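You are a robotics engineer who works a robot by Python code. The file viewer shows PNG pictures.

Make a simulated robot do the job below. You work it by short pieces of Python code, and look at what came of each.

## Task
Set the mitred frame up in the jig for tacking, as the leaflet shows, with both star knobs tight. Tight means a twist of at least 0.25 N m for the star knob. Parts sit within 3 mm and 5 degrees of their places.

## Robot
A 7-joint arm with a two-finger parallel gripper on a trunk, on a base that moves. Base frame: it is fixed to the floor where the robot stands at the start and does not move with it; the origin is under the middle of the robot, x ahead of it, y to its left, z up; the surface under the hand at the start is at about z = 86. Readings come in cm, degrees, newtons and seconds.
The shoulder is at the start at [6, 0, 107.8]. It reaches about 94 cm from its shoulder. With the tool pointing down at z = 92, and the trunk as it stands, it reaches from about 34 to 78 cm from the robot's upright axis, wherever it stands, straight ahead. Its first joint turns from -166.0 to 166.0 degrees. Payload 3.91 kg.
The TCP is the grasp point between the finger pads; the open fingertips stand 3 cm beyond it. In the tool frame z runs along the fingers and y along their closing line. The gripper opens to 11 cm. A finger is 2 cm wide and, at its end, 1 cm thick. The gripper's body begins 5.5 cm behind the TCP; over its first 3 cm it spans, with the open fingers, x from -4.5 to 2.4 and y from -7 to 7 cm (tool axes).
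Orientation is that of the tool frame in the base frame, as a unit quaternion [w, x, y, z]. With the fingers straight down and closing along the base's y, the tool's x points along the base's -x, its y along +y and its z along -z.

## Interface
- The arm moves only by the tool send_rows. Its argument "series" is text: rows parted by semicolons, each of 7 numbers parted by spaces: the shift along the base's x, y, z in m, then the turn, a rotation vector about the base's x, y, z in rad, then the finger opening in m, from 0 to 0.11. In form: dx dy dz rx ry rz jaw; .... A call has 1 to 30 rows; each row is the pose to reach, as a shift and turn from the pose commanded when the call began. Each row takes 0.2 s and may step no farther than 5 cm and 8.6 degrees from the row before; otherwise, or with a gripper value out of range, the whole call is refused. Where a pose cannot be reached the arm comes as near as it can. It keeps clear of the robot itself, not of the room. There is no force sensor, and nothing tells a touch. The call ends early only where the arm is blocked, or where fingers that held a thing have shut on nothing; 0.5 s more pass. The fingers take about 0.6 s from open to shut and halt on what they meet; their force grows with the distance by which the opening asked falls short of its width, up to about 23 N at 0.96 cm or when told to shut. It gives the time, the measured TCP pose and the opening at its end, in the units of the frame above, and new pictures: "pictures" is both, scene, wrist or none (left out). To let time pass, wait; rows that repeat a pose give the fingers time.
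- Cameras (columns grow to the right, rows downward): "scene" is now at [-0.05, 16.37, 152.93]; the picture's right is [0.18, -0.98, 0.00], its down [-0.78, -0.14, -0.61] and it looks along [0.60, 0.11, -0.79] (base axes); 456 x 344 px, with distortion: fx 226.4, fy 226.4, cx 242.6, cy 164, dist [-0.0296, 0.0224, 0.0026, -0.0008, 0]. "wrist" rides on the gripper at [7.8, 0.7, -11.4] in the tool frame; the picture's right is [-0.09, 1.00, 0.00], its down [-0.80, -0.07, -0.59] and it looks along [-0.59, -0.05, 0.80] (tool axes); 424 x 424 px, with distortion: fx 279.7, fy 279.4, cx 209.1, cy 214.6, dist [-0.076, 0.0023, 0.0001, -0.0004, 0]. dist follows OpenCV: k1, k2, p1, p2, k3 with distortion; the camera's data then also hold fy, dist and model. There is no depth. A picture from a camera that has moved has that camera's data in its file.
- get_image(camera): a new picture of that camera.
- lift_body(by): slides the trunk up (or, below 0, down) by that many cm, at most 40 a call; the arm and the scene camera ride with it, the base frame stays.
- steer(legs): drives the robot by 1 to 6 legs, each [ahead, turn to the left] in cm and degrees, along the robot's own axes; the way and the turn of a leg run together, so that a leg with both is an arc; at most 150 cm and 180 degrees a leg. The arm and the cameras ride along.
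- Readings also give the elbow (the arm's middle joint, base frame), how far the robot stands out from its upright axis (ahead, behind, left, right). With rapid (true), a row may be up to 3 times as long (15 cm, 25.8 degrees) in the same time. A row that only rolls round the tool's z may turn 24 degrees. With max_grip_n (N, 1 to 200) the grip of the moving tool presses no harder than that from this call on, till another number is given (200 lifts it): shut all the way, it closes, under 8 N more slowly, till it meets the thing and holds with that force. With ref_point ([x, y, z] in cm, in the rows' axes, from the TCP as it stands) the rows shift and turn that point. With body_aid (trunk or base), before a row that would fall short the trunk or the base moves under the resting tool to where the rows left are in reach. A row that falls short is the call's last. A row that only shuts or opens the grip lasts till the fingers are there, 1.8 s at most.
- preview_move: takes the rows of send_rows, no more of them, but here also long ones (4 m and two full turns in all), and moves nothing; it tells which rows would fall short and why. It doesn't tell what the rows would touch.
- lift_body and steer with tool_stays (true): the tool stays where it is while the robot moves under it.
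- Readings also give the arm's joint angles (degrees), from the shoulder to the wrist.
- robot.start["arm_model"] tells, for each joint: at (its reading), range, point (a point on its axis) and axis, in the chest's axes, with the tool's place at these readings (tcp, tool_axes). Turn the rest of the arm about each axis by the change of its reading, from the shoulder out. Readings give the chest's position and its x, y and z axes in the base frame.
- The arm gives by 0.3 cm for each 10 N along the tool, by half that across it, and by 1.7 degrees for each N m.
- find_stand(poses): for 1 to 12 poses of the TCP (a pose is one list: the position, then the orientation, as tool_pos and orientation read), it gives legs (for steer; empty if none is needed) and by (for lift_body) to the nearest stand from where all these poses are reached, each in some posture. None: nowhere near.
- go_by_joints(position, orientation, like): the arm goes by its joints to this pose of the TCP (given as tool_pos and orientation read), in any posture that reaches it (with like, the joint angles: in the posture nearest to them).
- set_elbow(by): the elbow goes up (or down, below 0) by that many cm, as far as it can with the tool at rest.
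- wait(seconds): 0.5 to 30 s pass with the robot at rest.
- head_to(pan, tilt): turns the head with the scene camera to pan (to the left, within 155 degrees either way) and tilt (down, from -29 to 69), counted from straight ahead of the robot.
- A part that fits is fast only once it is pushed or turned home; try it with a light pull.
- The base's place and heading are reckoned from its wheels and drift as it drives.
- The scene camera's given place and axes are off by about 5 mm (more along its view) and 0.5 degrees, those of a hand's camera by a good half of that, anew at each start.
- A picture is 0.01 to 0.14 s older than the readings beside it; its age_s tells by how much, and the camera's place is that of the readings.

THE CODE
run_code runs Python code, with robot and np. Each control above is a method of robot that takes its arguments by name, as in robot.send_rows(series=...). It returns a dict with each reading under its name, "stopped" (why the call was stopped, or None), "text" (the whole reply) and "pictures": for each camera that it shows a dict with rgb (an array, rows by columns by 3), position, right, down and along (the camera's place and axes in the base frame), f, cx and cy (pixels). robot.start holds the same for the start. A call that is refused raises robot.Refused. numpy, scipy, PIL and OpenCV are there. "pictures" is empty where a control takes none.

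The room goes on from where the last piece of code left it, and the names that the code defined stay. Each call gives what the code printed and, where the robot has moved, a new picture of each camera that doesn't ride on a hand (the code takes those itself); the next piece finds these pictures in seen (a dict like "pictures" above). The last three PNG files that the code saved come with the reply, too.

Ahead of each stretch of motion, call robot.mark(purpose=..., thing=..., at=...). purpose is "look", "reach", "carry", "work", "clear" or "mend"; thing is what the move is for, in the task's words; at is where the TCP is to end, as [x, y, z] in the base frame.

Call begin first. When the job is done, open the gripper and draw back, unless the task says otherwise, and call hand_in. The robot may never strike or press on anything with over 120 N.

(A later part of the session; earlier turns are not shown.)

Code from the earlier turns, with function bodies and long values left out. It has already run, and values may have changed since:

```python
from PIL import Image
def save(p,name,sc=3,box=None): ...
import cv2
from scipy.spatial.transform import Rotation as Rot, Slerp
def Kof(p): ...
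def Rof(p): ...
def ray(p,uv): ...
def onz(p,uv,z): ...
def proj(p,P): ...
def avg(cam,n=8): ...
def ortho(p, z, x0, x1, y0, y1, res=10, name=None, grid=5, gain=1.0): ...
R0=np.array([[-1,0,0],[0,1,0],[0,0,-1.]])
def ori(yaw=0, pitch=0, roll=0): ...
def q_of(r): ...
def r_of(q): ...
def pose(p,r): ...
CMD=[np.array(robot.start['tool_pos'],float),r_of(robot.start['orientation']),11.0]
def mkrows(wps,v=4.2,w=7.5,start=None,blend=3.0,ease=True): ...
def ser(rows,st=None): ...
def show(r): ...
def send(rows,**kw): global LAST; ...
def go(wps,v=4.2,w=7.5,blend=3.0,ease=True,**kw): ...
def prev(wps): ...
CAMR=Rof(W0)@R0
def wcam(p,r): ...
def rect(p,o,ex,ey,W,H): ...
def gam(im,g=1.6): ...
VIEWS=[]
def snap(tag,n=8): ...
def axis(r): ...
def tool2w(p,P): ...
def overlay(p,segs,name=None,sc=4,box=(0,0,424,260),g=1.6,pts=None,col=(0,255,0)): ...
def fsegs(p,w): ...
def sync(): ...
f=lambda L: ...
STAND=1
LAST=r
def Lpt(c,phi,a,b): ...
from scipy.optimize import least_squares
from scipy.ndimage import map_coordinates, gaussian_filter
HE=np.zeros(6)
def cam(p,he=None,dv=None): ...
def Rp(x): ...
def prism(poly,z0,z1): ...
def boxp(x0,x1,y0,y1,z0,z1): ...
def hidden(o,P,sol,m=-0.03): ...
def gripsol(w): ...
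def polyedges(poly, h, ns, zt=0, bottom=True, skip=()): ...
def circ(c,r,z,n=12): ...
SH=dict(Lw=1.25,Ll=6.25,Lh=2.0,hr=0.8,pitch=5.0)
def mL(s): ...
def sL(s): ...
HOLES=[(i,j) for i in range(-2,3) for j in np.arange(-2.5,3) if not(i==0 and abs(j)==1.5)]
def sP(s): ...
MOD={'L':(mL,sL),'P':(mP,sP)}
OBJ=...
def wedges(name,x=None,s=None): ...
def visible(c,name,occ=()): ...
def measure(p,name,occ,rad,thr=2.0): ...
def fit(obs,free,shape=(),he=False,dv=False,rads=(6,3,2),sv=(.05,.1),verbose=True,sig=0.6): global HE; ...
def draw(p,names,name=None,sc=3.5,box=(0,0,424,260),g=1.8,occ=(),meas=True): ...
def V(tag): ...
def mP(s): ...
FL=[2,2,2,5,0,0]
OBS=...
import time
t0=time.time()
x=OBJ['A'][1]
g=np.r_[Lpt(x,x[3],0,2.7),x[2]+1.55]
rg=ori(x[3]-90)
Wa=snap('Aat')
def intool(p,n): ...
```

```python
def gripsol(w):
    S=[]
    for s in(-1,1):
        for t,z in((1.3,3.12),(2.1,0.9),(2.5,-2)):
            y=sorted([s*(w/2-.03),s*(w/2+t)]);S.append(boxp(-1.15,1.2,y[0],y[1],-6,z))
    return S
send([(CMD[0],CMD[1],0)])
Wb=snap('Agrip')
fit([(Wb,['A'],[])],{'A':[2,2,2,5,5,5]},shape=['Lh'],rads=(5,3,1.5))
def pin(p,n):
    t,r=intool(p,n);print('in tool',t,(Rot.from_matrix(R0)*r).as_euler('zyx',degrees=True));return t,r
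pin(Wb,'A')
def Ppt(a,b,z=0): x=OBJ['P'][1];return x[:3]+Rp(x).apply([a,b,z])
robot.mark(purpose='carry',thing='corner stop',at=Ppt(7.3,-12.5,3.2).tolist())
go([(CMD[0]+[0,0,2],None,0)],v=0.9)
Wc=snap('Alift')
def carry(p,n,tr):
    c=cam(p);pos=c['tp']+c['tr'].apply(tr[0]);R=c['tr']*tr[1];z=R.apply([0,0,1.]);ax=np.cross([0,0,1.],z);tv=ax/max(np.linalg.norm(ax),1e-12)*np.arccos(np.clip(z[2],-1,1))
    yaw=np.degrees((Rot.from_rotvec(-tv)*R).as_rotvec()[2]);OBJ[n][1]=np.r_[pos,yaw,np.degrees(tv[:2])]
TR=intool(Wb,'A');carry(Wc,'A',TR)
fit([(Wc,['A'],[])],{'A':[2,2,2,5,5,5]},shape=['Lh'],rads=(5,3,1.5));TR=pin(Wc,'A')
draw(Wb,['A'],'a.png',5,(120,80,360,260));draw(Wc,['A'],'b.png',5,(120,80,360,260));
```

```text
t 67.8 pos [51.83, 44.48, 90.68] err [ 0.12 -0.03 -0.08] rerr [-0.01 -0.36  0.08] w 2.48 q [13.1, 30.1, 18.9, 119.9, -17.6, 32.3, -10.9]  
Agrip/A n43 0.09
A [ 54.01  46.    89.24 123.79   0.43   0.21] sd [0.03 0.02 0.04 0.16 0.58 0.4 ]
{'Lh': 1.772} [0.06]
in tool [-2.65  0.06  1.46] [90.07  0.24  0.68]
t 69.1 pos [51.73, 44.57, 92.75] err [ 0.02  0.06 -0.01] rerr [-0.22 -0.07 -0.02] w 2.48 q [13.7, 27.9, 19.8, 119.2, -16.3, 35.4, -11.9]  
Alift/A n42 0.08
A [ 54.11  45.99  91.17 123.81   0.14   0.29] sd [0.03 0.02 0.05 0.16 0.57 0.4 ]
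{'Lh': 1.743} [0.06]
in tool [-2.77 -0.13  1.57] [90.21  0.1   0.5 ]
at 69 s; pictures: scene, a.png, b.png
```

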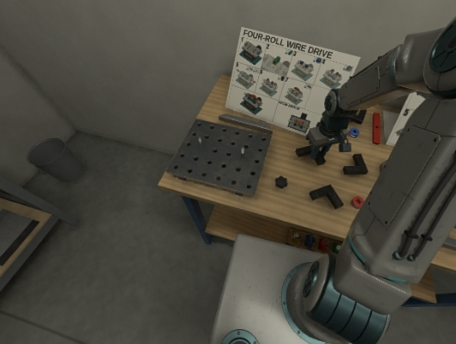

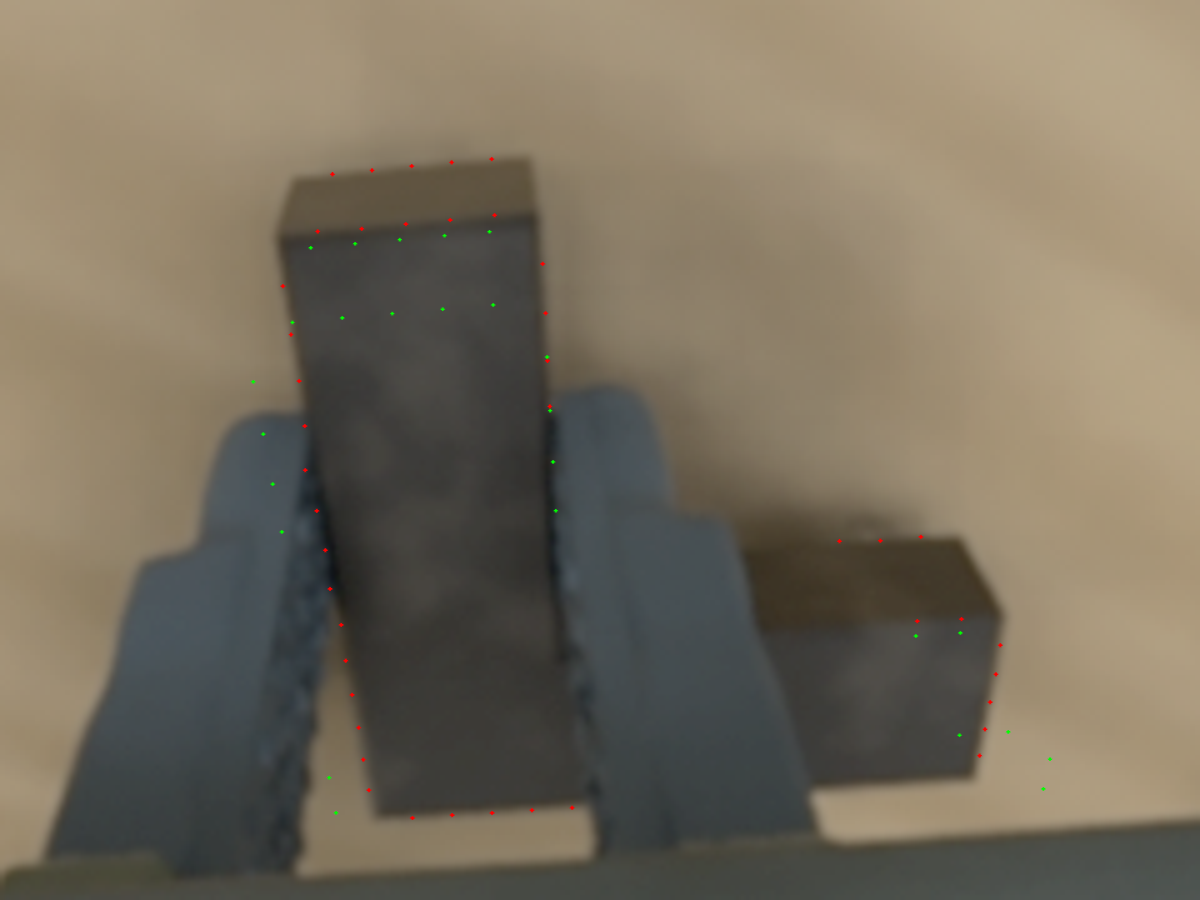

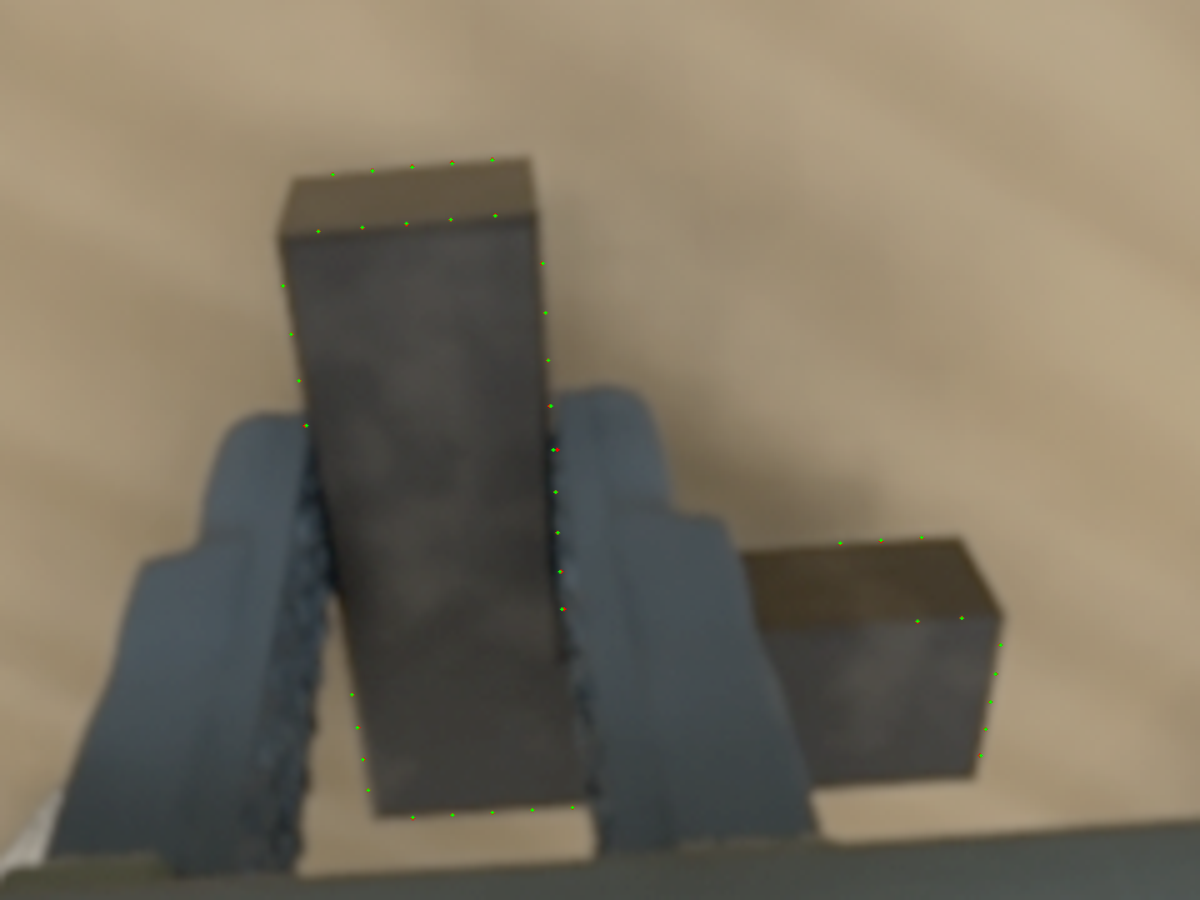

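```python
for p in VIEWS:
    print(p['tag'],p['tr'].inv().apply(p['position']-p['tp']),np.degrees(Rot.from_matrix((Rof(p)@p['tr'].as_matrix()).T@CAMR).as_rotvec()))
for i in range(3):
    r=robot.get_image(camera='wrist');p=r['pictures']['wrist'];print({k:v for k,v in r.items() if k not in('pictures','text')},p['position'],p['along'])
print(LAST['text'])
```

```text
T2pre [  7.88   0.74 -11.45] [0.03 0.04 0.02]
T2at [  7.75   0.59 -11.4 ] [ 0.1   0.24 -0.09]
T2grip [  7.9    0.7  -11.39] [ 0.01  0.24 -0.1 ]
T2drop [  7.89   0.51 -11.52] [ 0.08  0.13 -0.09]
T2pre2 [  7.83   0.74 -11.31] [ 0.13  0.12 -0.08]
T2at2 [  7.8    0.84 -11.44] [ 0.23  0.32 -0.03]
T2grip2 [  7.83   0.8  -11.42] [ 0.1  0.2 -0.1]
T2lift2 [  7.85   0.62 -11.5 ] [ 0.05  0.22 -0.11]
T2lift3 [  7.84   0.7  -11.33] [-0.04  0.29 -0.18]
T2carry [  7.92   0.7  -11.27] [ 0.06  0.29 -0.05]
T2carry2 [  7.88   0.71 -11.46] [ 0.12  0.17 -0.12]
T2hover [  7.95   0.79 -11.5 ] [-0.05  0.11 -0.14]
T2down [  7.74   0.67 -11.56] [0.05 0.01 0.05]
T2left [  7.85   0.83 -11.25] [ 0.14  0.09 -0.12]
Apre [  7.76   0.54 -11.37] [ 0.02  0.1  -0.  ]
Aat [  7.89   0.81 -11.49] [-0.04  0.12 -0.  ]
Agrip [  7.87   0.79 -11.49] [-0.07  0.17 -0.03]
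Alift [  7.78   0.61 -11.35] [ 0.08  0.05 -0.17]
{'stopped': None, 'taken': ''} [ 44.9   40.81 104.11] [ 0.52  0.28 -0.8 ]
{'stopped': None, 'taken': ''} [ 44.9   40.81 104.11] [ 0.52  0.28 -0.8 ]
{'stopped': None, 'taken': ''} [ 44.9   40.81 104.11] [ 0.52  0.28 -0.8 ]
time: 69.1
tool_pos: [51.73, 44.57, 92.75]
orientation: [0.0, -0.289, 0.957, -0.002]
width: 2.48
joint angles: [13.7, 27.9, 19.8, 119.2, -16.3, 35.4, -11.9]
elbow: [29.84, 36.91, 139.64]
joints allow a turn about the tool's z of: [250.0, -200.0]
trunk travel left (down, up): [-52.3, 8.7]
robot x, y, heading: [3.12, 38.88, 4.4]
stands out: [54.8, 25.0, 26.0, 25.8]
chest position: [2.97, 38.63, 107.79]
chest axes: [[0.997, 0.077, -0.0004], [-0.077, 0.997, -0.0001], [0.0004, 0.0001, 1.0]]
head pan, tilt: [14.0, 56.0]
at 69 s; pictures: none, as the robot has not moved
```

```python
CAMP=np.mean([p['tr'].inv().apply(p['position']-p['tp']) for p in VIEWS],0)
CAMR=Rot.from_matrix([Rof(p)@p['tr'].as_matrix() for p in VIEWS]).mean().as_matrix()
def fuse(p):
    if p.get('fused'): return p
    r2=Rot.from_matrix(Rof(p).T@CAMR);r=Rot.concatenate([p['tr'],r2]).mean();t=(p['tp']+p['position']-r.apply(CAMP))/2
    p['tp'],p['tr']=t,r;p['position']=t+r.apply(CAMP);p['right'],p['down'],p['along']=CAMR@r.as_matrix().T;p['fused']=True;p['dv']=np.zeros(6);return p
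for p in VIEWS: fuse(p)
def snap(tag,n=8):
    p=avg('wrist',n);r=LAST
    p['tp']=np.array(r['tool_pos'],float);p['tr']=r_of(r['orientation']);p['w']=r['width'];p['tag']=tag;p['stand']=STAND;p['q']=r['joint angles'];p['cmd']=(CMD[0].copy(),CMD[1]);VIEWS.append(p);return fuse(p)
SH['Lh']=1.8
Wc=V('Alift');fit([(Wc,['A'],[])],{'A':[2,2,2,5,5,5]},rads=(5,3,1.5));TR=pin(Wc,'A')
def toolfor(x,tr):
    r=Rp(x)*tr[1].inv();return x[:3]-r.apply(tr[0]),r
def tgt(a,b,z,phi): return np.r_[Ppt(a,b,z),OBJ['P'][1][3]+phi,0,0]
p1,r1=toolfor(tgt(10,-12.5,1.8,90),TR);print(p1,(r1*Rot.from_matrix(R0)).as_euler('zyx',degrees=True))
r1=ori((r1*Rot.from_matrix(R0)).as_euler('zyx',degrees=True)[0])
go([((51.5,47,98),ori(28),0,3),(p1+[0,-2,5],r1,0,3.2),(p1+[0,0,3],r1,0,1.2)],blend=4)
W=snap('Ahover');carry(W,'A',TR)
fit([(W,['A'],[])],{'A':[2,2,2,5,5,5]},rads=(3,1.5));pin(W,'A')
draw(W,['A','P'],'a.png');
```

```text
Alift/A n42 0.08
A [ 54.06  46.    91.17 123.78   0.46   0.21] sd [0.02 0.02 0.04 0.16 0.43 0.38]
in tool [-2.7  -0.04  1.55] [90.13 -0.09  0.73]
[50.8  63.57 93.06] [ 1.32  0.07 -0.73]
t 71.6 pos [50.86, 63.52, 96.0] err [ 0.06 -0.05 -0.06] rerr [0.34 0.23 0.28] w 2.48 q [-13.1, 29.5, 15.9, 107.7, -10.8, 44.1, 37.7]  
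Ahover/A n38 0.12
A [53.55 63.57 94.47 91.53  0.8   0.23] sd [0.02 0.01 0.04 0.19 0.44 0.55]
in tool [-2.68 -0.05  1.54] [89.96  0.09  0.48]
at 72 s; pictures: scene, a.png
```

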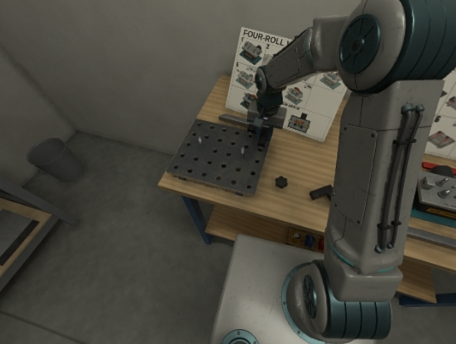

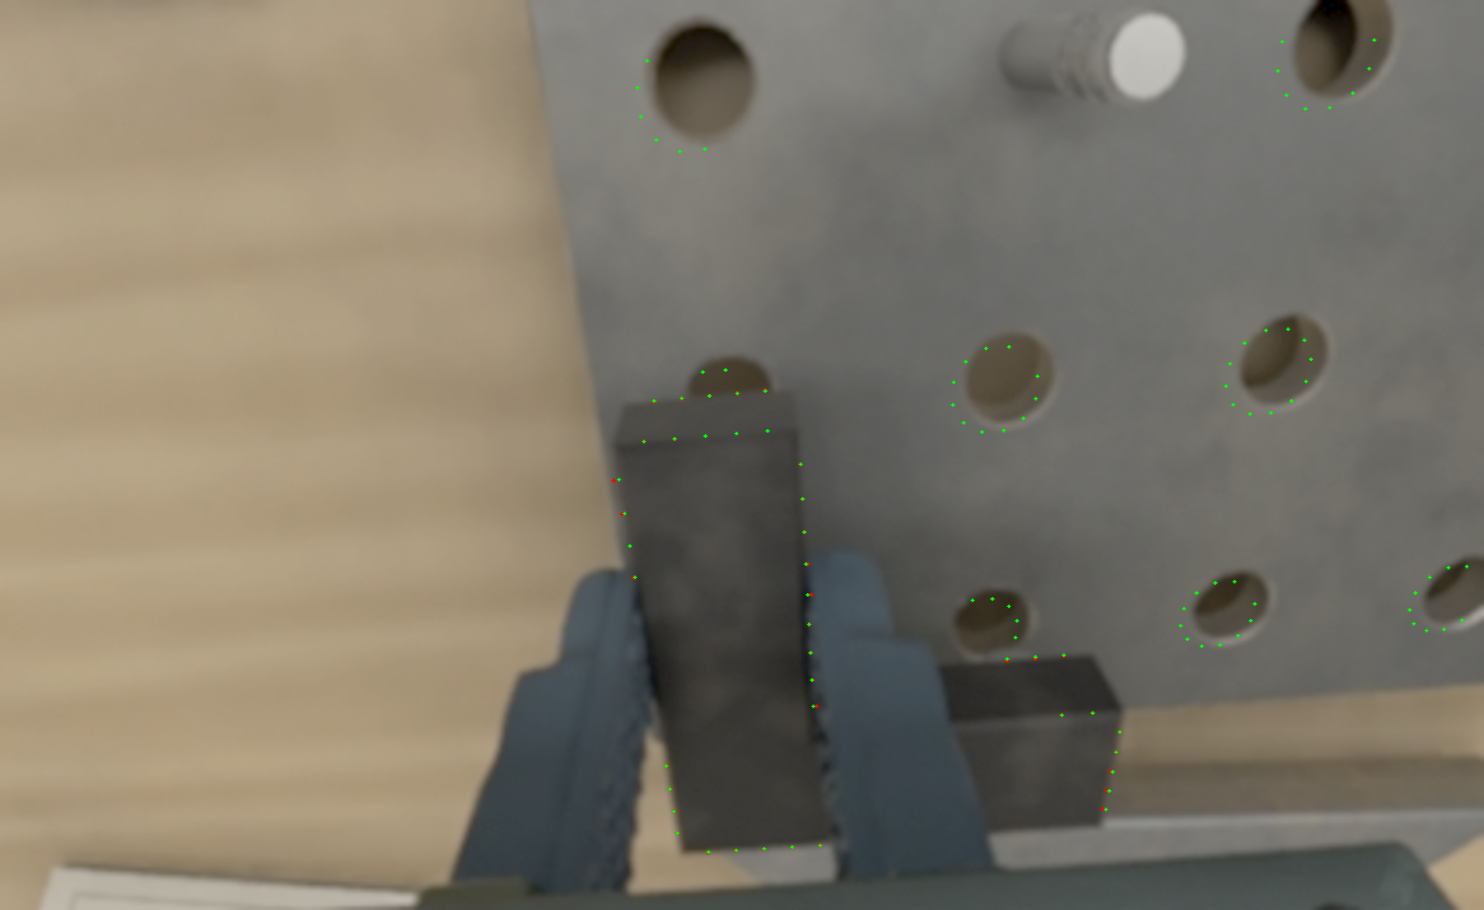

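```python
OBJ['P1']=['P',OBJ['P'][1]+[-.2,.25,0,0,0,0]]
fit([(W,['P1'],['A'])],{'P1':FL},rads=(5,3,2))
del OBJ['P1']
MOD['Lt']=(lambda s:polyedges([(-1.25,-1.25),(6.25,-1.25),(6.25,1.25),(1.25,1.25),(1.25,6.25),(-1.25,6.25)],0,[10,4,7,7,4,10],bottom=False),sL)
for n in('A0','B','C','D'):OBJ[n][0]='Lt'
W['dv']=np.array([.2,-.25,0,0,0,0]);carry(W,'A',TR)
OBS=[(V('T2hover'),['P'],[]),(V('T2left'),['P'],[]),(V('T2down'),['P'],[]),(V('Apre'),['A0','C','P'],[]),(V('Aat'),['A0','C'],[]),(V('T2carry2'),['A0','B','C','P'],[]),(W,['P'],['A'])]
fit(OBS,{n:FL for n in ['P','A0','B','C']},shape=['hr','hr2'],he=True,dv=True,rads=(4,3,2),sv=(.04,.06))
carry(W,'A',TR);fit([(W,['A'],[])],{'A':[2,2,2,5,5,5]},rads=(6,3,1.5));TR=pin(W,'A')
def rel(n): x=OBJ[n][1];P=OBJ['P'][1];return np.r_[Rp(P).inv().apply(x[:3]-P[:3]),x[3]-P[3],x[4:]]
print(rel('A'))
draw(W,['A','P'],'a.png');
```

```text
Ahover/P1 n64 0.18
P1 [42.98 76.06 89.73  1.4   0.    0.  ] sd [0.02 0.02 0.03 0.08]
T2hover/P n96 0.23 | T2left/P n87 0.27 | T2down/P n24 0.18 | Apre/A0 n28 0.09 | Apre/C n23 0.16 | Apre/P n10 0.23 | Aat/A0 n25 0.13 | Aat/C n5 0.05 | T2carry2/A0 n25 0.09 | T2carry2/B n42 0.13 | T2carry2/C n14 0.48 | T2carry2/P n37 0.23 | Ahover/P n65 0.18
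P [43.2  76.04 89.58  1.57  0.    0.  ] sd [0.05 0.04 0.2  0.11]
A0 [ 54.13  46.19  89.07 123.99   0.     0.  ] sd [0.05 0.05 0.19 0.23]
B [ 40.96  39.49  88.54 128.87   0.     0.  ] sd [0.05 0.09 0.22 0.36]
C [52.28 28.65 89.25 19.91  0.    0.  ] sd [0.07 0.05 0.18 0.32]
{'hr': 0.785, 'hr2': 0.772} [0.01 0.01]
HE [ 0.05  0.08  0.21 -0.27 -0.03 -0.1 ] [0.05 0.13 0.15 0.09 0.08 0.1 ]
  dv T2hover [ 0.02 -0.03 -0.05 -0.02 -0.03  0.02]
  dv T2left [-0.03 -0.02  0.01  0.    0.02  0.01]
  dv T2down [ 0.02  0.05  0.02 -0.01  0.   -0.02]
  dv Apre [ 0.02  0.01 -0.    0.01 -0.01 -0.01]
  dv Aat [-0.06  0.02 -0.01 -0.    0.    0.  ]
  dv T2carry2 [ 0.02 -0.02  0.03  0.02 -0.01  0.  ]
  dv Ahover [ 0.02 -0.02 -0.   -0.01 -0.   -0.01]
Ahover/A n34 0.18
A [53.81 63.58 94.34 91.72  0.75  0.3 ] sd [0.02 0.01 0.04 0.2  0.45 0.54]
in tool [-2.92 -0.03  1.67] [90.15  0.17  0.44]
[ 10.26 -12.75   4.76  90.15   0.75   0.3 ]
at 72 s; pictures: a.png
```

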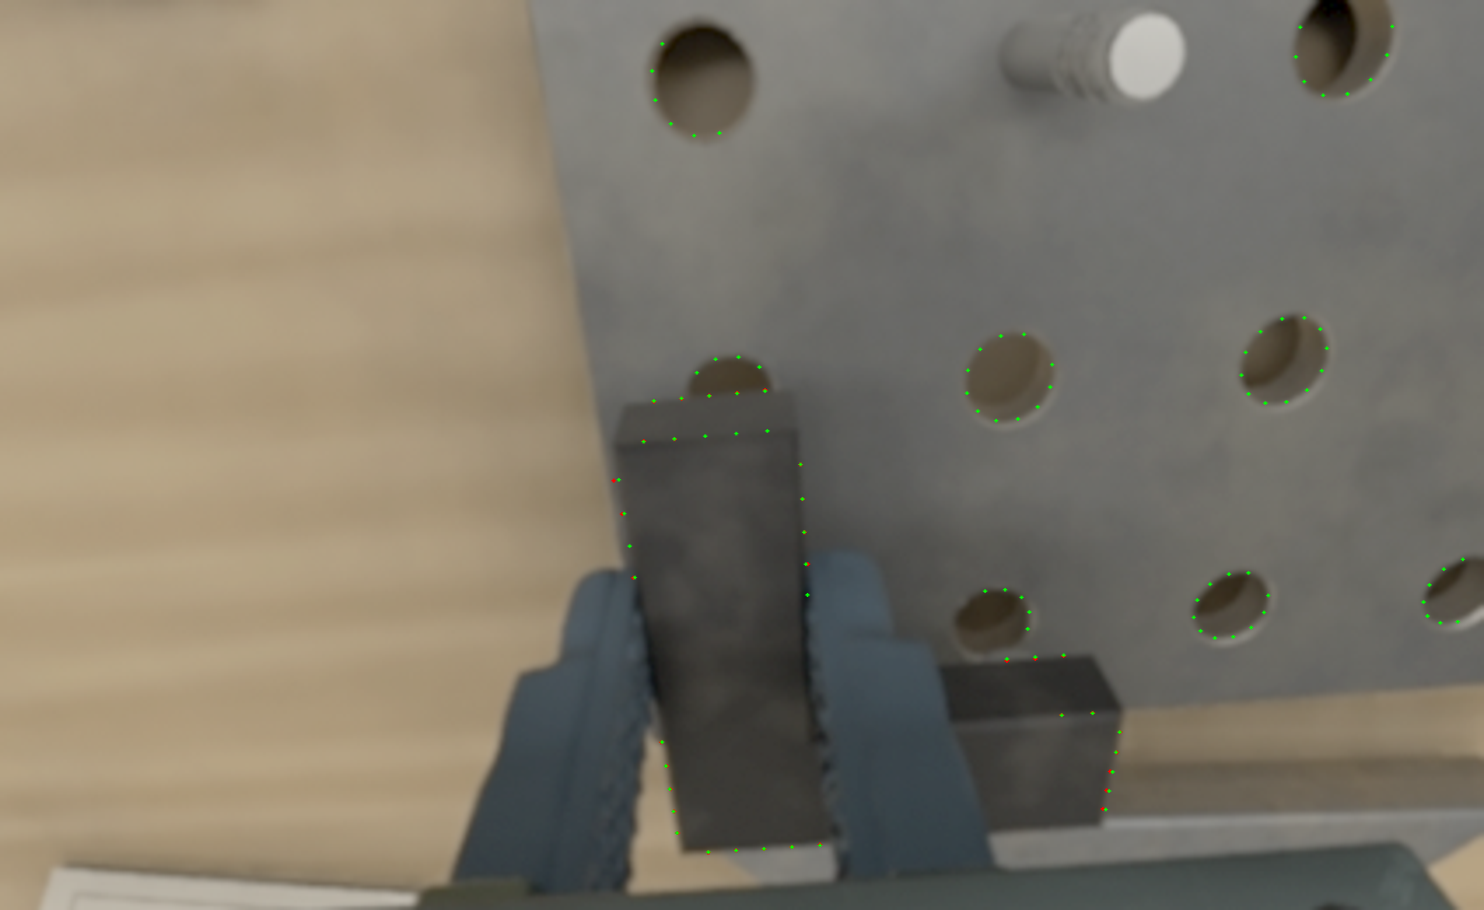

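```python
PLACED=[]
def look(tag,n,refit=True,extra=(),rads=(5,3,1.5),sg=[.3,.3,.3,2,2,2]):
    global TR,W
    W=snap(tag);carry(W,n,TR)
    fit([(W,['P']+list(extra),[n]+PLACED)],{},dv=True,rads=rads,sv=(.06,.07),verbose=False);m=W['meas']
    carry(W,n,TR);a=rel(n).copy()
    if refit:
        fit([(W,[n],[])],{n:sg},rads=(3,1.5),verbose=False);W['meas']=np.vstack([m,W['meas']])
        t,r=intool(W,n);print(' shift in hand',t-TR[0],np.degrees((r*TR[1].inv()).as_rotvec()))
    print(' dv',W['dv'],'n',len(m));print(' by grip',a,' seen',rel(n));return W
def servo(n,a,b,z,phi,Q,tilt=0.7):
    """commanded pose that brings point Q of the held part to its place, from the last view"""
    c=cam(W);R=c['tr']*TR[1];pos=c['tp']+c['tr'].apply(TR[0]);x=tgt(a,b,z,phi)
    e=(Rp(x)*R.inv()).as_rotvec();e[:2]*=tilt;D=Rot.from_rotvec(e)
    q=pos+R.apply(Q);qd=x[:3]+Rp(x).apply(Q);tp=qd-D.apply(q-c['tp'])
    return W['cmd'][0]+tp-c['tp'],D*W['cmd'][1]
QL=[1.67,1.67,-2.8]
p1,r1=servo('A',10,-12.5,3.6,90,QL)
go([(p1,r1,0)],v=0.7)
look('Alow','A');draw(W,['A','P'],'a.png',3);
```

```text
t 72.8 pos [50.67, 63.78, 94.99] err [ 0.14 -0.04  0.11] rerr [ 0.19 -0.02  0.32] w 2.48 q [-14.5, 30.5, 15.1, 108.2, -11.8, 42.7, 39.3]  
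 shift in hand [0.   0.   0.01] [-0.07  0.15  0.04]
 dv [-0.05  0.02 -0.04 -0.01  0.01  0.01] n 57
 by grip [  9.97 -12.43   3.7   90.09   0.13  -0.04]  seen [  9.97 -12.43   3.69  90.04   0.2    0.11]
at 73 s; pictures: scene, a.png
```

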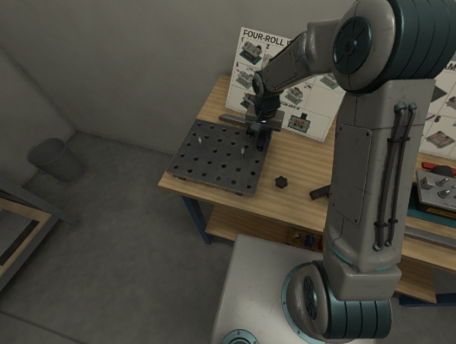

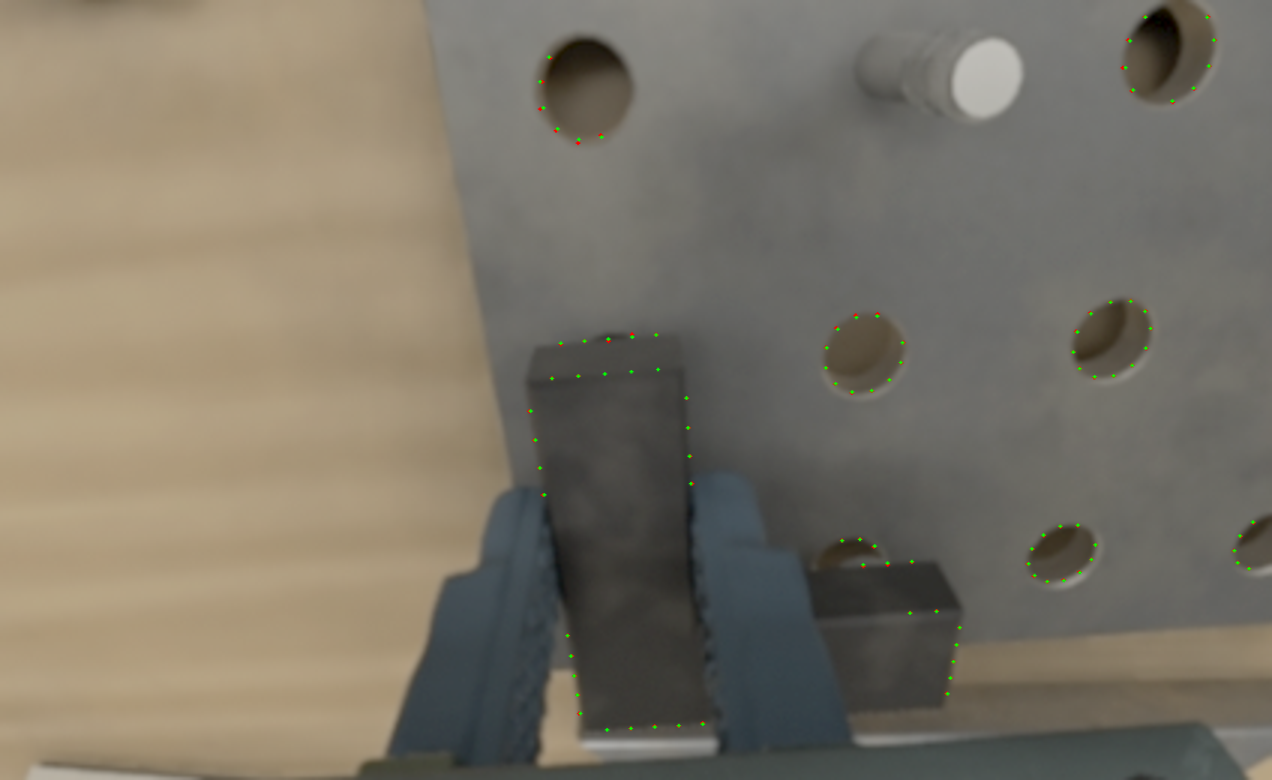

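```python
p1,r1=servo('A',10,-12.5,2.5,90,QL)
p1[:2]=(p1[:2]+CMD[0][:2])/2
go([(p1,CMD[1],0)],v=0.45)
look('Ain','A');draw(W,['A','P'],'a.png',3);
```

```text
t 74.1 pos [50.55, 63.89, 93.56] err [ 0.01  0.09 -0.12] rerr [ 0.3  -0.13  0.32] w 2.48 q [-15.0, 31.7, 14.5, 108.8, -12.4, 40.9, 39.9]  
 shift in hand [-0.01  0.    0.01] [-0.    0.1   0.02]
 dv [ 0.03 -0.02  0.02 -0.   -0.01 -0.02] n 49
 by grip [  9.99 -12.45   2.41  90.03   0.15  -0.16]  seen [  9.99 -12.44   2.4   90.01   0.15  -0.06]
at 74 s; pictures: scene, a.png
```

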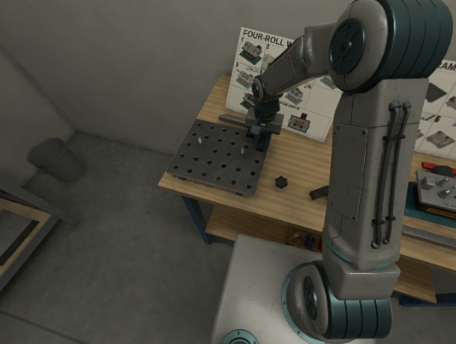

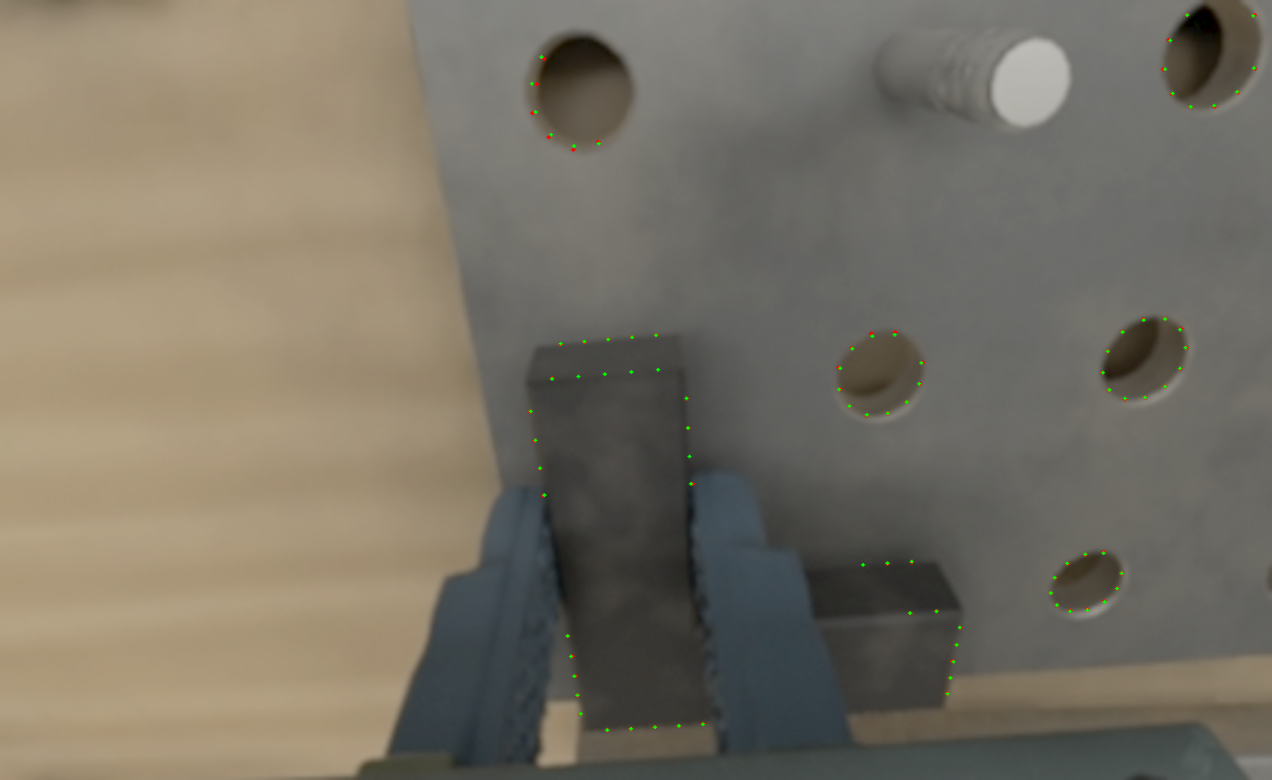

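```python
robot.mark(purpose='work',thing='corner stop',at=(CMD[0]-[0,0,.7]).tolist())
go([(CMD[0]-[0,0,1.2],None,0)],v=0.4)
look('Ahome','A');draw(W,['A','P'],'a.png',3);
```

```text
t 75.3 pos [50.52, 63.75, 93.18] err [-0.02 -0.05  0.7 ] rerr [ 0.53 -0.13  0.21] w 2.48 q [-14.0, 32.5, 15.7, 108.8, -13.5, 40.2, 40.7]  
 shift in hand [-0.01  0.01  0.02] [-0.13 -0.06  0.07]
 dv [-0.03 -0.01 -0.04 -0.02  0.01 -0.  ] n 45
 by grip [  9.96 -12.52   1.89  89.98   0.43  -0.21]  seen [  9.97 -12.52   1.86  89.91   0.55  -0.27]
at 75 s; pictures: scene, a.png
```

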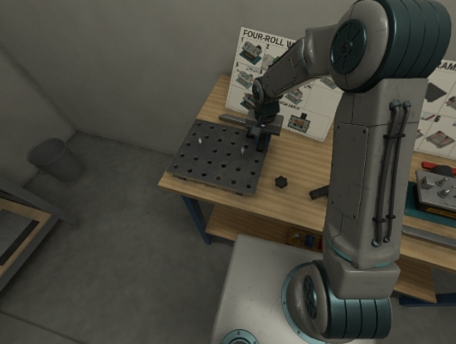

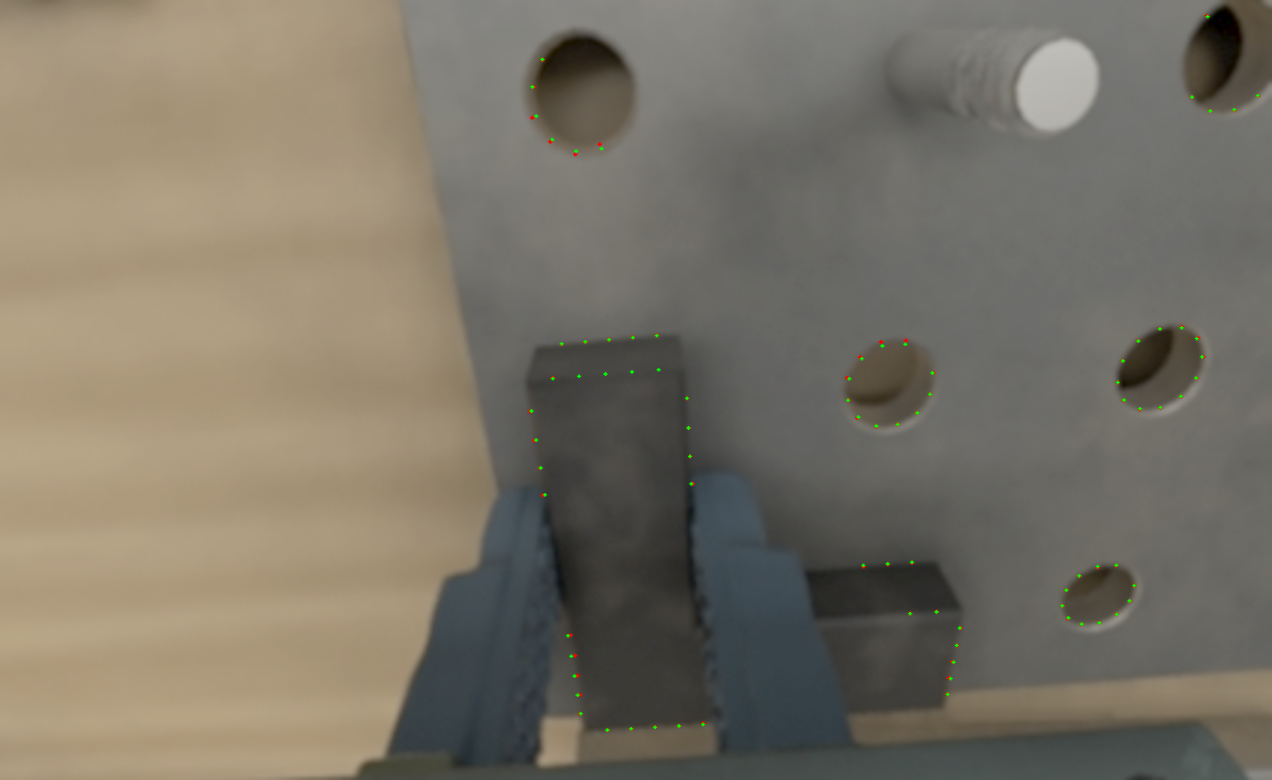

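```python
zhome=CMD[0].copy()
go([(CMD[0]+[0,0,1.0],None,0)],v=0.5)
look('Apull','A');
```

```text
t 76.4 pos [50.64, 63.72, 93.56] err [ 0.1  -0.08  0.08] rerr [0.07 0.09 0.32] w 2.48 q [-13.9, 32.0, 15.7, 108.6, -13.3, 41.3, 40.4]  
 shift in hand [-0.01  0.01  0.02] [0.03 0.14 0.1 ]
 dv [-0.03  0.08  0.04  0.01  0.01 -0.02] n 47
 by grip [ 10.01 -12.55   2.3   89.99   0.03   0.06]  seen [ 10.02 -12.54   2.28  89.89  -0.     0.2 ]
at 76 s; pictures: scene
```

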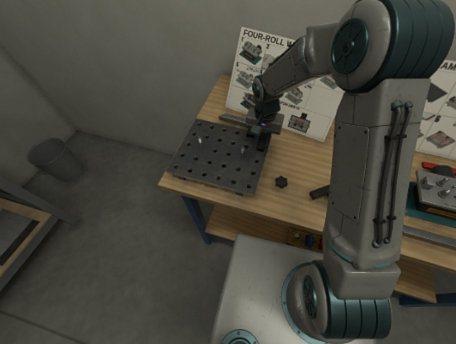

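```python
def seat(zdown,extra=0.9,n=3):
    p=CMD[0].copy();r=CMD[1]
    rows=[(p-[0,0,(zdown+extra)*(i+1)/n],r,0) for i in range(n)]+[(p-[0,0,zdown+extra*.9],r,0),(p-[0,0,zdown+0.1],r,0)]
    return send(rows)
seat(0.32,1.0)
robot.mark(purpose='clear',thing='corner stop',at=(CMD[0]+[0,-3,7]).tolist())
send([(CMD[0],CMD[1],4.3)])
PLACED.append('A');OBJ['A'][1]=tgt(10,-12.5,1.85,90)
W=snap('Arel');fit([(W,['P','A'],[])],{'A':[.3,.3,.3,2,2,2]},dv=True,rads=(4,2));print(rel('A'))
x=OBJ['B'][1];g=np.r_[Lpt(x,x[3],0,2.8),90.6];rg=ori(x[3]-90)
prev([(g+[0,0,6],rg),(g,rg),(Ppt(10,9.7,3.5),ori(91.5))])
robot.mark(purpose='reach',thing='corner stop',at=g.tolist())
go([(CMD[0]+[0,0,5],None,4.3,3),((46,52,99),ori(18),4.3),(g+[0,0,6],rg,4.3)])
W=snap('Bpre');OBJ['B'][0]='L'
fit([(W,['B'],[])],{'B':[2,2,2,5,5,5]},rads=(8,4,2));draw(W,['B'],'a.png',3);
```

```text
t 77.7 pos [50.62, 63.73, 93.1] err [ 0.08 -0.07  0.04] rerr [ 0.3  -0.13  0.21] w 2.48 q [-14.0, 32.3, 15.6, 108.9, -13.3, 40.4, 40.5]  
t 78.4 pos [50.68, 63.8, 93.18] err [0.14 0.   0.12] rerr [-0.04 -0.25  0.09] w 4.3 q [-14.5, 32.4, 15.3, 108.8, -13.7, 40.4, 40.9]  
Arel/P n45 0.22 | Arel/A n34 0.22
A [53.53 63.85 91.45 91.89  0.74  0.33] sd [0.03 0.03 0.05 0.31 0.97 0.75]
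  dv Arel [-0.    0.02  0.03  0.02 -0.01 -0.03]
[  9.99 -12.47   1.87  90.33   0.74   0.33]
every row is in reach
t 80.8 pos [38.86, 37.56, 96.86] err [ 0.08 -0.17  0.26] rerr [ 0.22  0.08 -0.08] w 4.3 q [24.2, 7.1, 17.4, 141.2, -3.5, 32.1, -38.3]  
Bpre/B n56 0.08
B [ 41.04  38.94  89.05 128.79   0.87   0.27] sd [0.02 0.02 0.06 0.23 0.65 0.7 ]
at 81 s; pictures: scene, a.png
```

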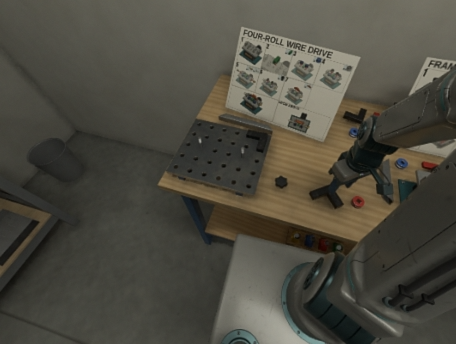

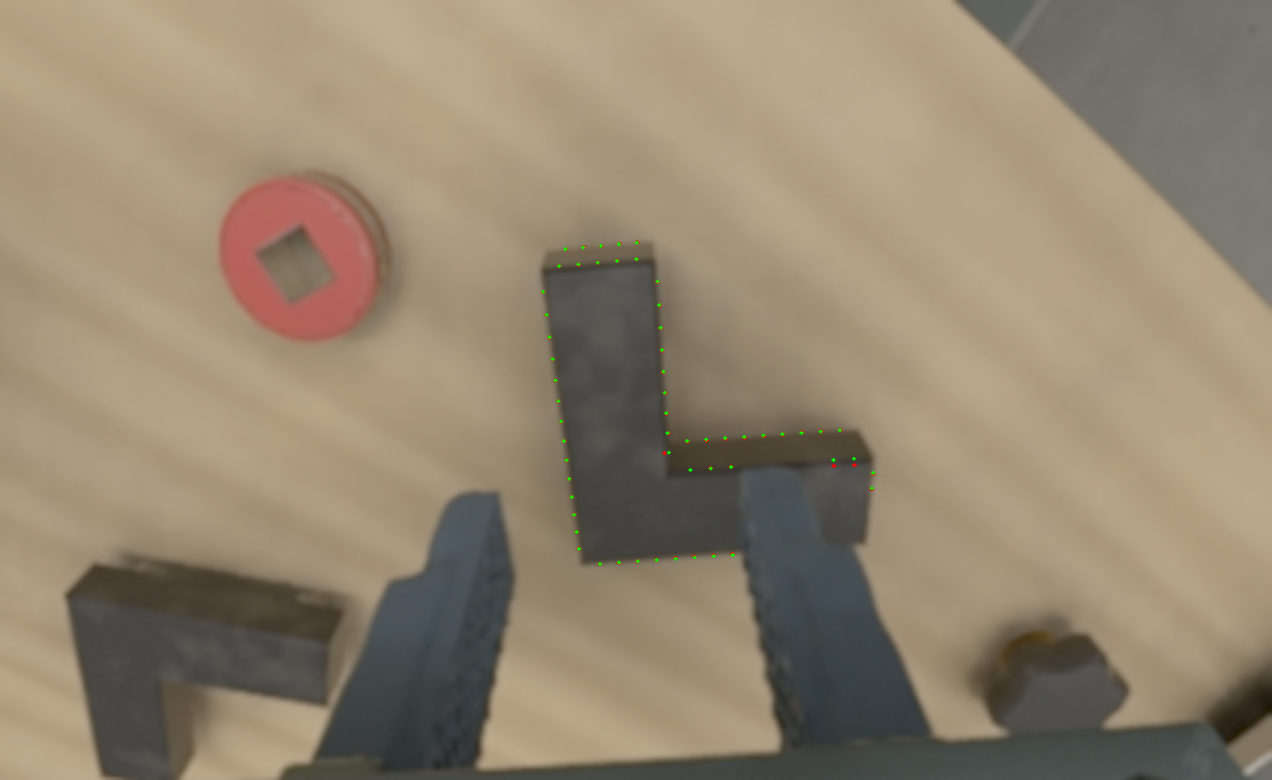

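```python
c=cam(V('Ahover'))
for z in(94,94.5,95,95.5,96): print(z,onz(c,[(1147/3.5-.5,55/3.5-.5)],z),Ppt(0,-7.5))
def yawof(r): return (r*Rot.from_matrix(R0)).as_euler('zyx',degrees=True)[0]
def pickL(n,leg,flip=False,pitch=0):
    global TR,W
    x=OBJ[n][1];g=np.r_[Lpt(x,x[3],*((2.85,0) if leg==1 else (0,2.85))),89.07+1.55]
    rg=ori((x[3]+180 if leg==1 else x[3]-90)+(180 if flip else 0))
    robot.mark(purpose='reach',thing='corner stop',at=g.tolist())
    go([(g+[0,0,2.2],rg,4.3,2.2),(g,rg,4.3,0.9)])
    W=snap(n+'at');OBJ[n][1][4:]=0;fit([(W,[n],[])],{n:FL},rads=(5,3,2),verbose=False);t,_=pin(W,n);OBJ[n+'0']=['Lt',OBJ[n][1].copy()]
    assert abs(t[1])<.4 and abs(t[2]-1.55)<.3
    send([(CMD[0],CMD[1],0)])
    W=snap(n+'grip');fit([(W,[n],[])],{n:[1,1,1,5,.5,.5]},rads=(7,3,1.5),verbose=False);TR=pin(W,n)
    assert 2.3<LAST['width']<2.65
pickL('B',2)
p1,r1=toolfor(tgt(10,12.5,1.85,180),TR);r1=ori(yawof(r1));print(p1,yawof(r1))
robot.mark(purpose='carry',thing='corner stop',at=p1.tolist())
go([(CMD[0]+[0,0,3],None,0,2),((42,48,100.5),ori(48),0,3.5),((49,78,101.5),ori(84),0,4),(p1+[0,-1,6],r1,0,3),(p1+[0,0,2.8],r1,0,1.4)],blend=4)
look('Bhover','B');draw(W,['B','P'],'a.png',3);
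```

```text
94 [[43.41 68.8  94.  ]] [43.41 68.54 89.58]
94.5 [[43.4  68.62 94.5 ]] [43.41 68.54 89.58]
95 [[43.4  68.44 95.  ]] [43.41 68.54 89.58]
95.5 [[43.39 68.26 95.5 ]] [43.41 68.54 89.58]
96 [[43.38 68.08 96.  ]] [43.41 68.54 89.58]
t 82.3 pos [38.92, 37.29, 90.72] err [0.1  0.14 0.1 ] rerr [-0.04  0.11  0.  ] w 4.3 q [20.2, 17.6, 13.1, 143.4, -11.2, 19.8, -31.4]  
in tool [-2.77 -0.03  1.53] [90.07 -0.07 -0.12]
t 82.9 pos [38.92, 37.29, 90.72] err [0.1  0.14 0.1 ] rerr [-0.04  0.11  0.  ] w 2.47 q [20.2, 17.6, 13.0, 143.4, -11.3, 19.8, -31.3]  
in tool [-2.76 -0.04  1.51] [90.07 -0.04  0.21]
[52.89 86.04 92.95] 91.49984126545995
t 87.8 pos [52.96, 85.98, 95.76] err [ 0.07 -0.06  0.01] rerr [-0.08 -0.41 -0.04] w 2.49 q [-25.9, 53.7, 31.6, 67.8, -28.0, 65.6, -28.8]  
 shift in hand [ 0.01  0.01 -0.  ] [-0.44 -0.14 -0.15]
 dv [ 0.    0.    0.    0.   -0.    0.03] n 55
 by grip [  10.15   12.46    4.68 -180.04   -0.04   -0.12]  seen [  10.14   12.45    4.68 -179.89    0.1     0.32]
at 88 s; pictures: scene, a.png
```

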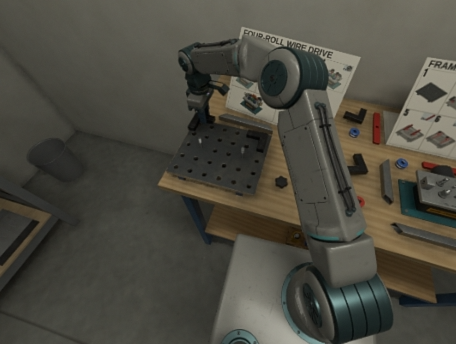

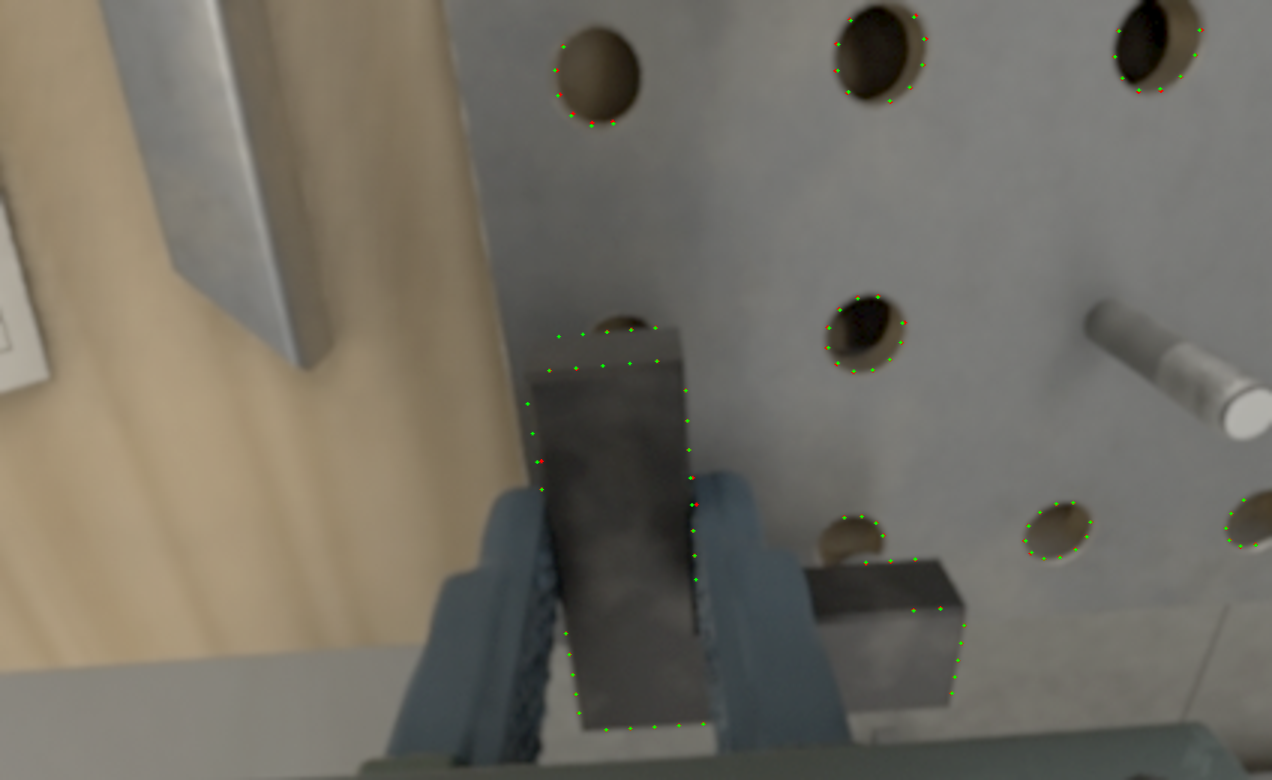

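```python
def wrap(a): return (a+180)%360-180
def placeL(n,a,b,phi):
    global W
    p1,r1=servo(n,a,b,3.6,phi,QL)
    go([(p1,r1,0,.6),(p1-[0,0,.9],r1,0,.4)],blend=2)
    look(n+'in',n);e=rel(n)
    assert abs(e[0]-a)<.2 and abs(e[1]-b)<.2 and e[2]<2.95 and np.abs(e[4:]).max()<1.5
    robot.mark(purpose='work',thing='corner stop',at=(CMD[0]-[0,0,e[2]-1.87]).tolist())
    seat(e[2]-1.87-(W['tp'][2]-CMD[0][2]),.9,4)
    look(n+'home',n);e=rel(n);assert e[2]<2.02
    robot.mark(purpose='clear',thing='corner stop',at=(CMD[0]+[0,0,6]).tolist())
    send([(CMD[0],CMD[1],4.3)]);PLACED.append(n);OBJ[n][1]=tgt(a,b,1.87,phi)
placeL('B',10,12.5,180)
x=OBJ['C'][1];g=np.r_[Lpt(x,x[3],0,2.85),90.6];rg=ori(x[3]-90)
print(g,x)
prev([(g+[0,0,6],rg),(g,rg),(Ppt(-10,-9.7,3.5),ori(-88.5))])
```

```text
t 89.9 pos [52.9, 86.02, 93.73] err [ 0.16 -0.06 -0.04] rerr [-0.03 -0.08 -0.17] w 2.49 q [-26.0, 55.1, 31.2, 68.5, -28.2, 63.7, -28.5]  
 shift in hand [ 0.01  0.01 -0.02] [-0.23 -0.06 -0.15]
 dv [-0.06 -0.03  0.06  0.01  0.02  0.03] n 43
 by grip [   9.96   12.55    2.66 -180.12    0.06    0.28]  seen [   9.95   12.54    2.68 -179.97    0.11    0.51]
t 91.4 pos [52.88, 85.97, 92.97] err [ 0.14 -0.11  0.19] rerr [ 0.06 -0.16 -0.08] w 2.49 q [-26.1, 55.5, 30.9, 69.1, -28.4, 62.5, -28.3]  
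 shift in hand [ 0.01  0.   -0.01] [-0.52  0.05 -0.04]
 dv [-0.03  0.04  0.05  0.01  0.01  0.01] n 40
 by grip [   9.96   12.53    1.89 -180.01    0.14    0.16]  seen [   9.96   12.51    1.9  -179.97    0.08    0.68]
t 92.8 pos [52.75, 86.07, 92.69] err [ 0.01 -0.01 -0.09] rerr [ 0.14 -0.08 -0.08] w 4.24 q [-26.1, 55.7, 30.8, 69.3, -28.4, 62.1, -28.2]  
[51.31 31.33 90.6 ] [52.28 28.65 89.25 19.91  0.    0.  ]
every row is in reach
at 93 s; pictures: scene
```

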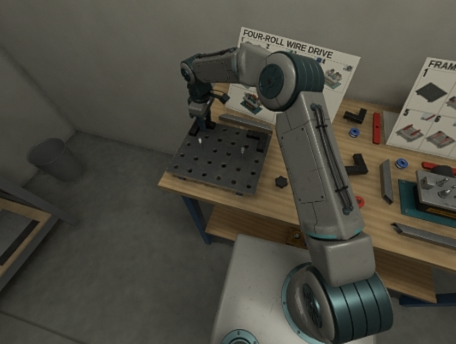

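```python
rg=ori(x[3]+90)
prev([(g+[0,0,6],rg),(g,rg),((42,55,101),ori(60)),(Ppt(-7.2,12.5,3.5),ori(1.5))])
robot.mark(purpose='reach',thing='corner stop',at=g.tolist())
go([(CMD[0]+[0,0,5],None,4.3,3),((52,78,100.5),ori(94),4.3),((51,40,100),ori(107),4.3),(g+[0,0,6],rg,4.3)])
W=snap('Cpre');OBJ['C'][0]='L'
fit([(W,['C'],[])],{'C':[2,2,2,5,5,5]},rads=(6,4,2));draw(W,['C'],'a.png',3);
```

```text
every row is in reach
t 97.2 pos [51.24, 31.63, 96.6] err [-0.07  0.3   0.  ] rerr [ 0.09 -0.07  0.04] w 4.24 q [46.1, 26.5, 38.0, 118.3, -23.9, 42.7, -98.6]  
Cpre/C n70 0.10
C [52.21 28.84 89.13 20.23  0.49 -0.03] sd [0.02 0.01 0.07 0.23 0.62 0.84]
at 97 s; pictures: scene, a.png
```

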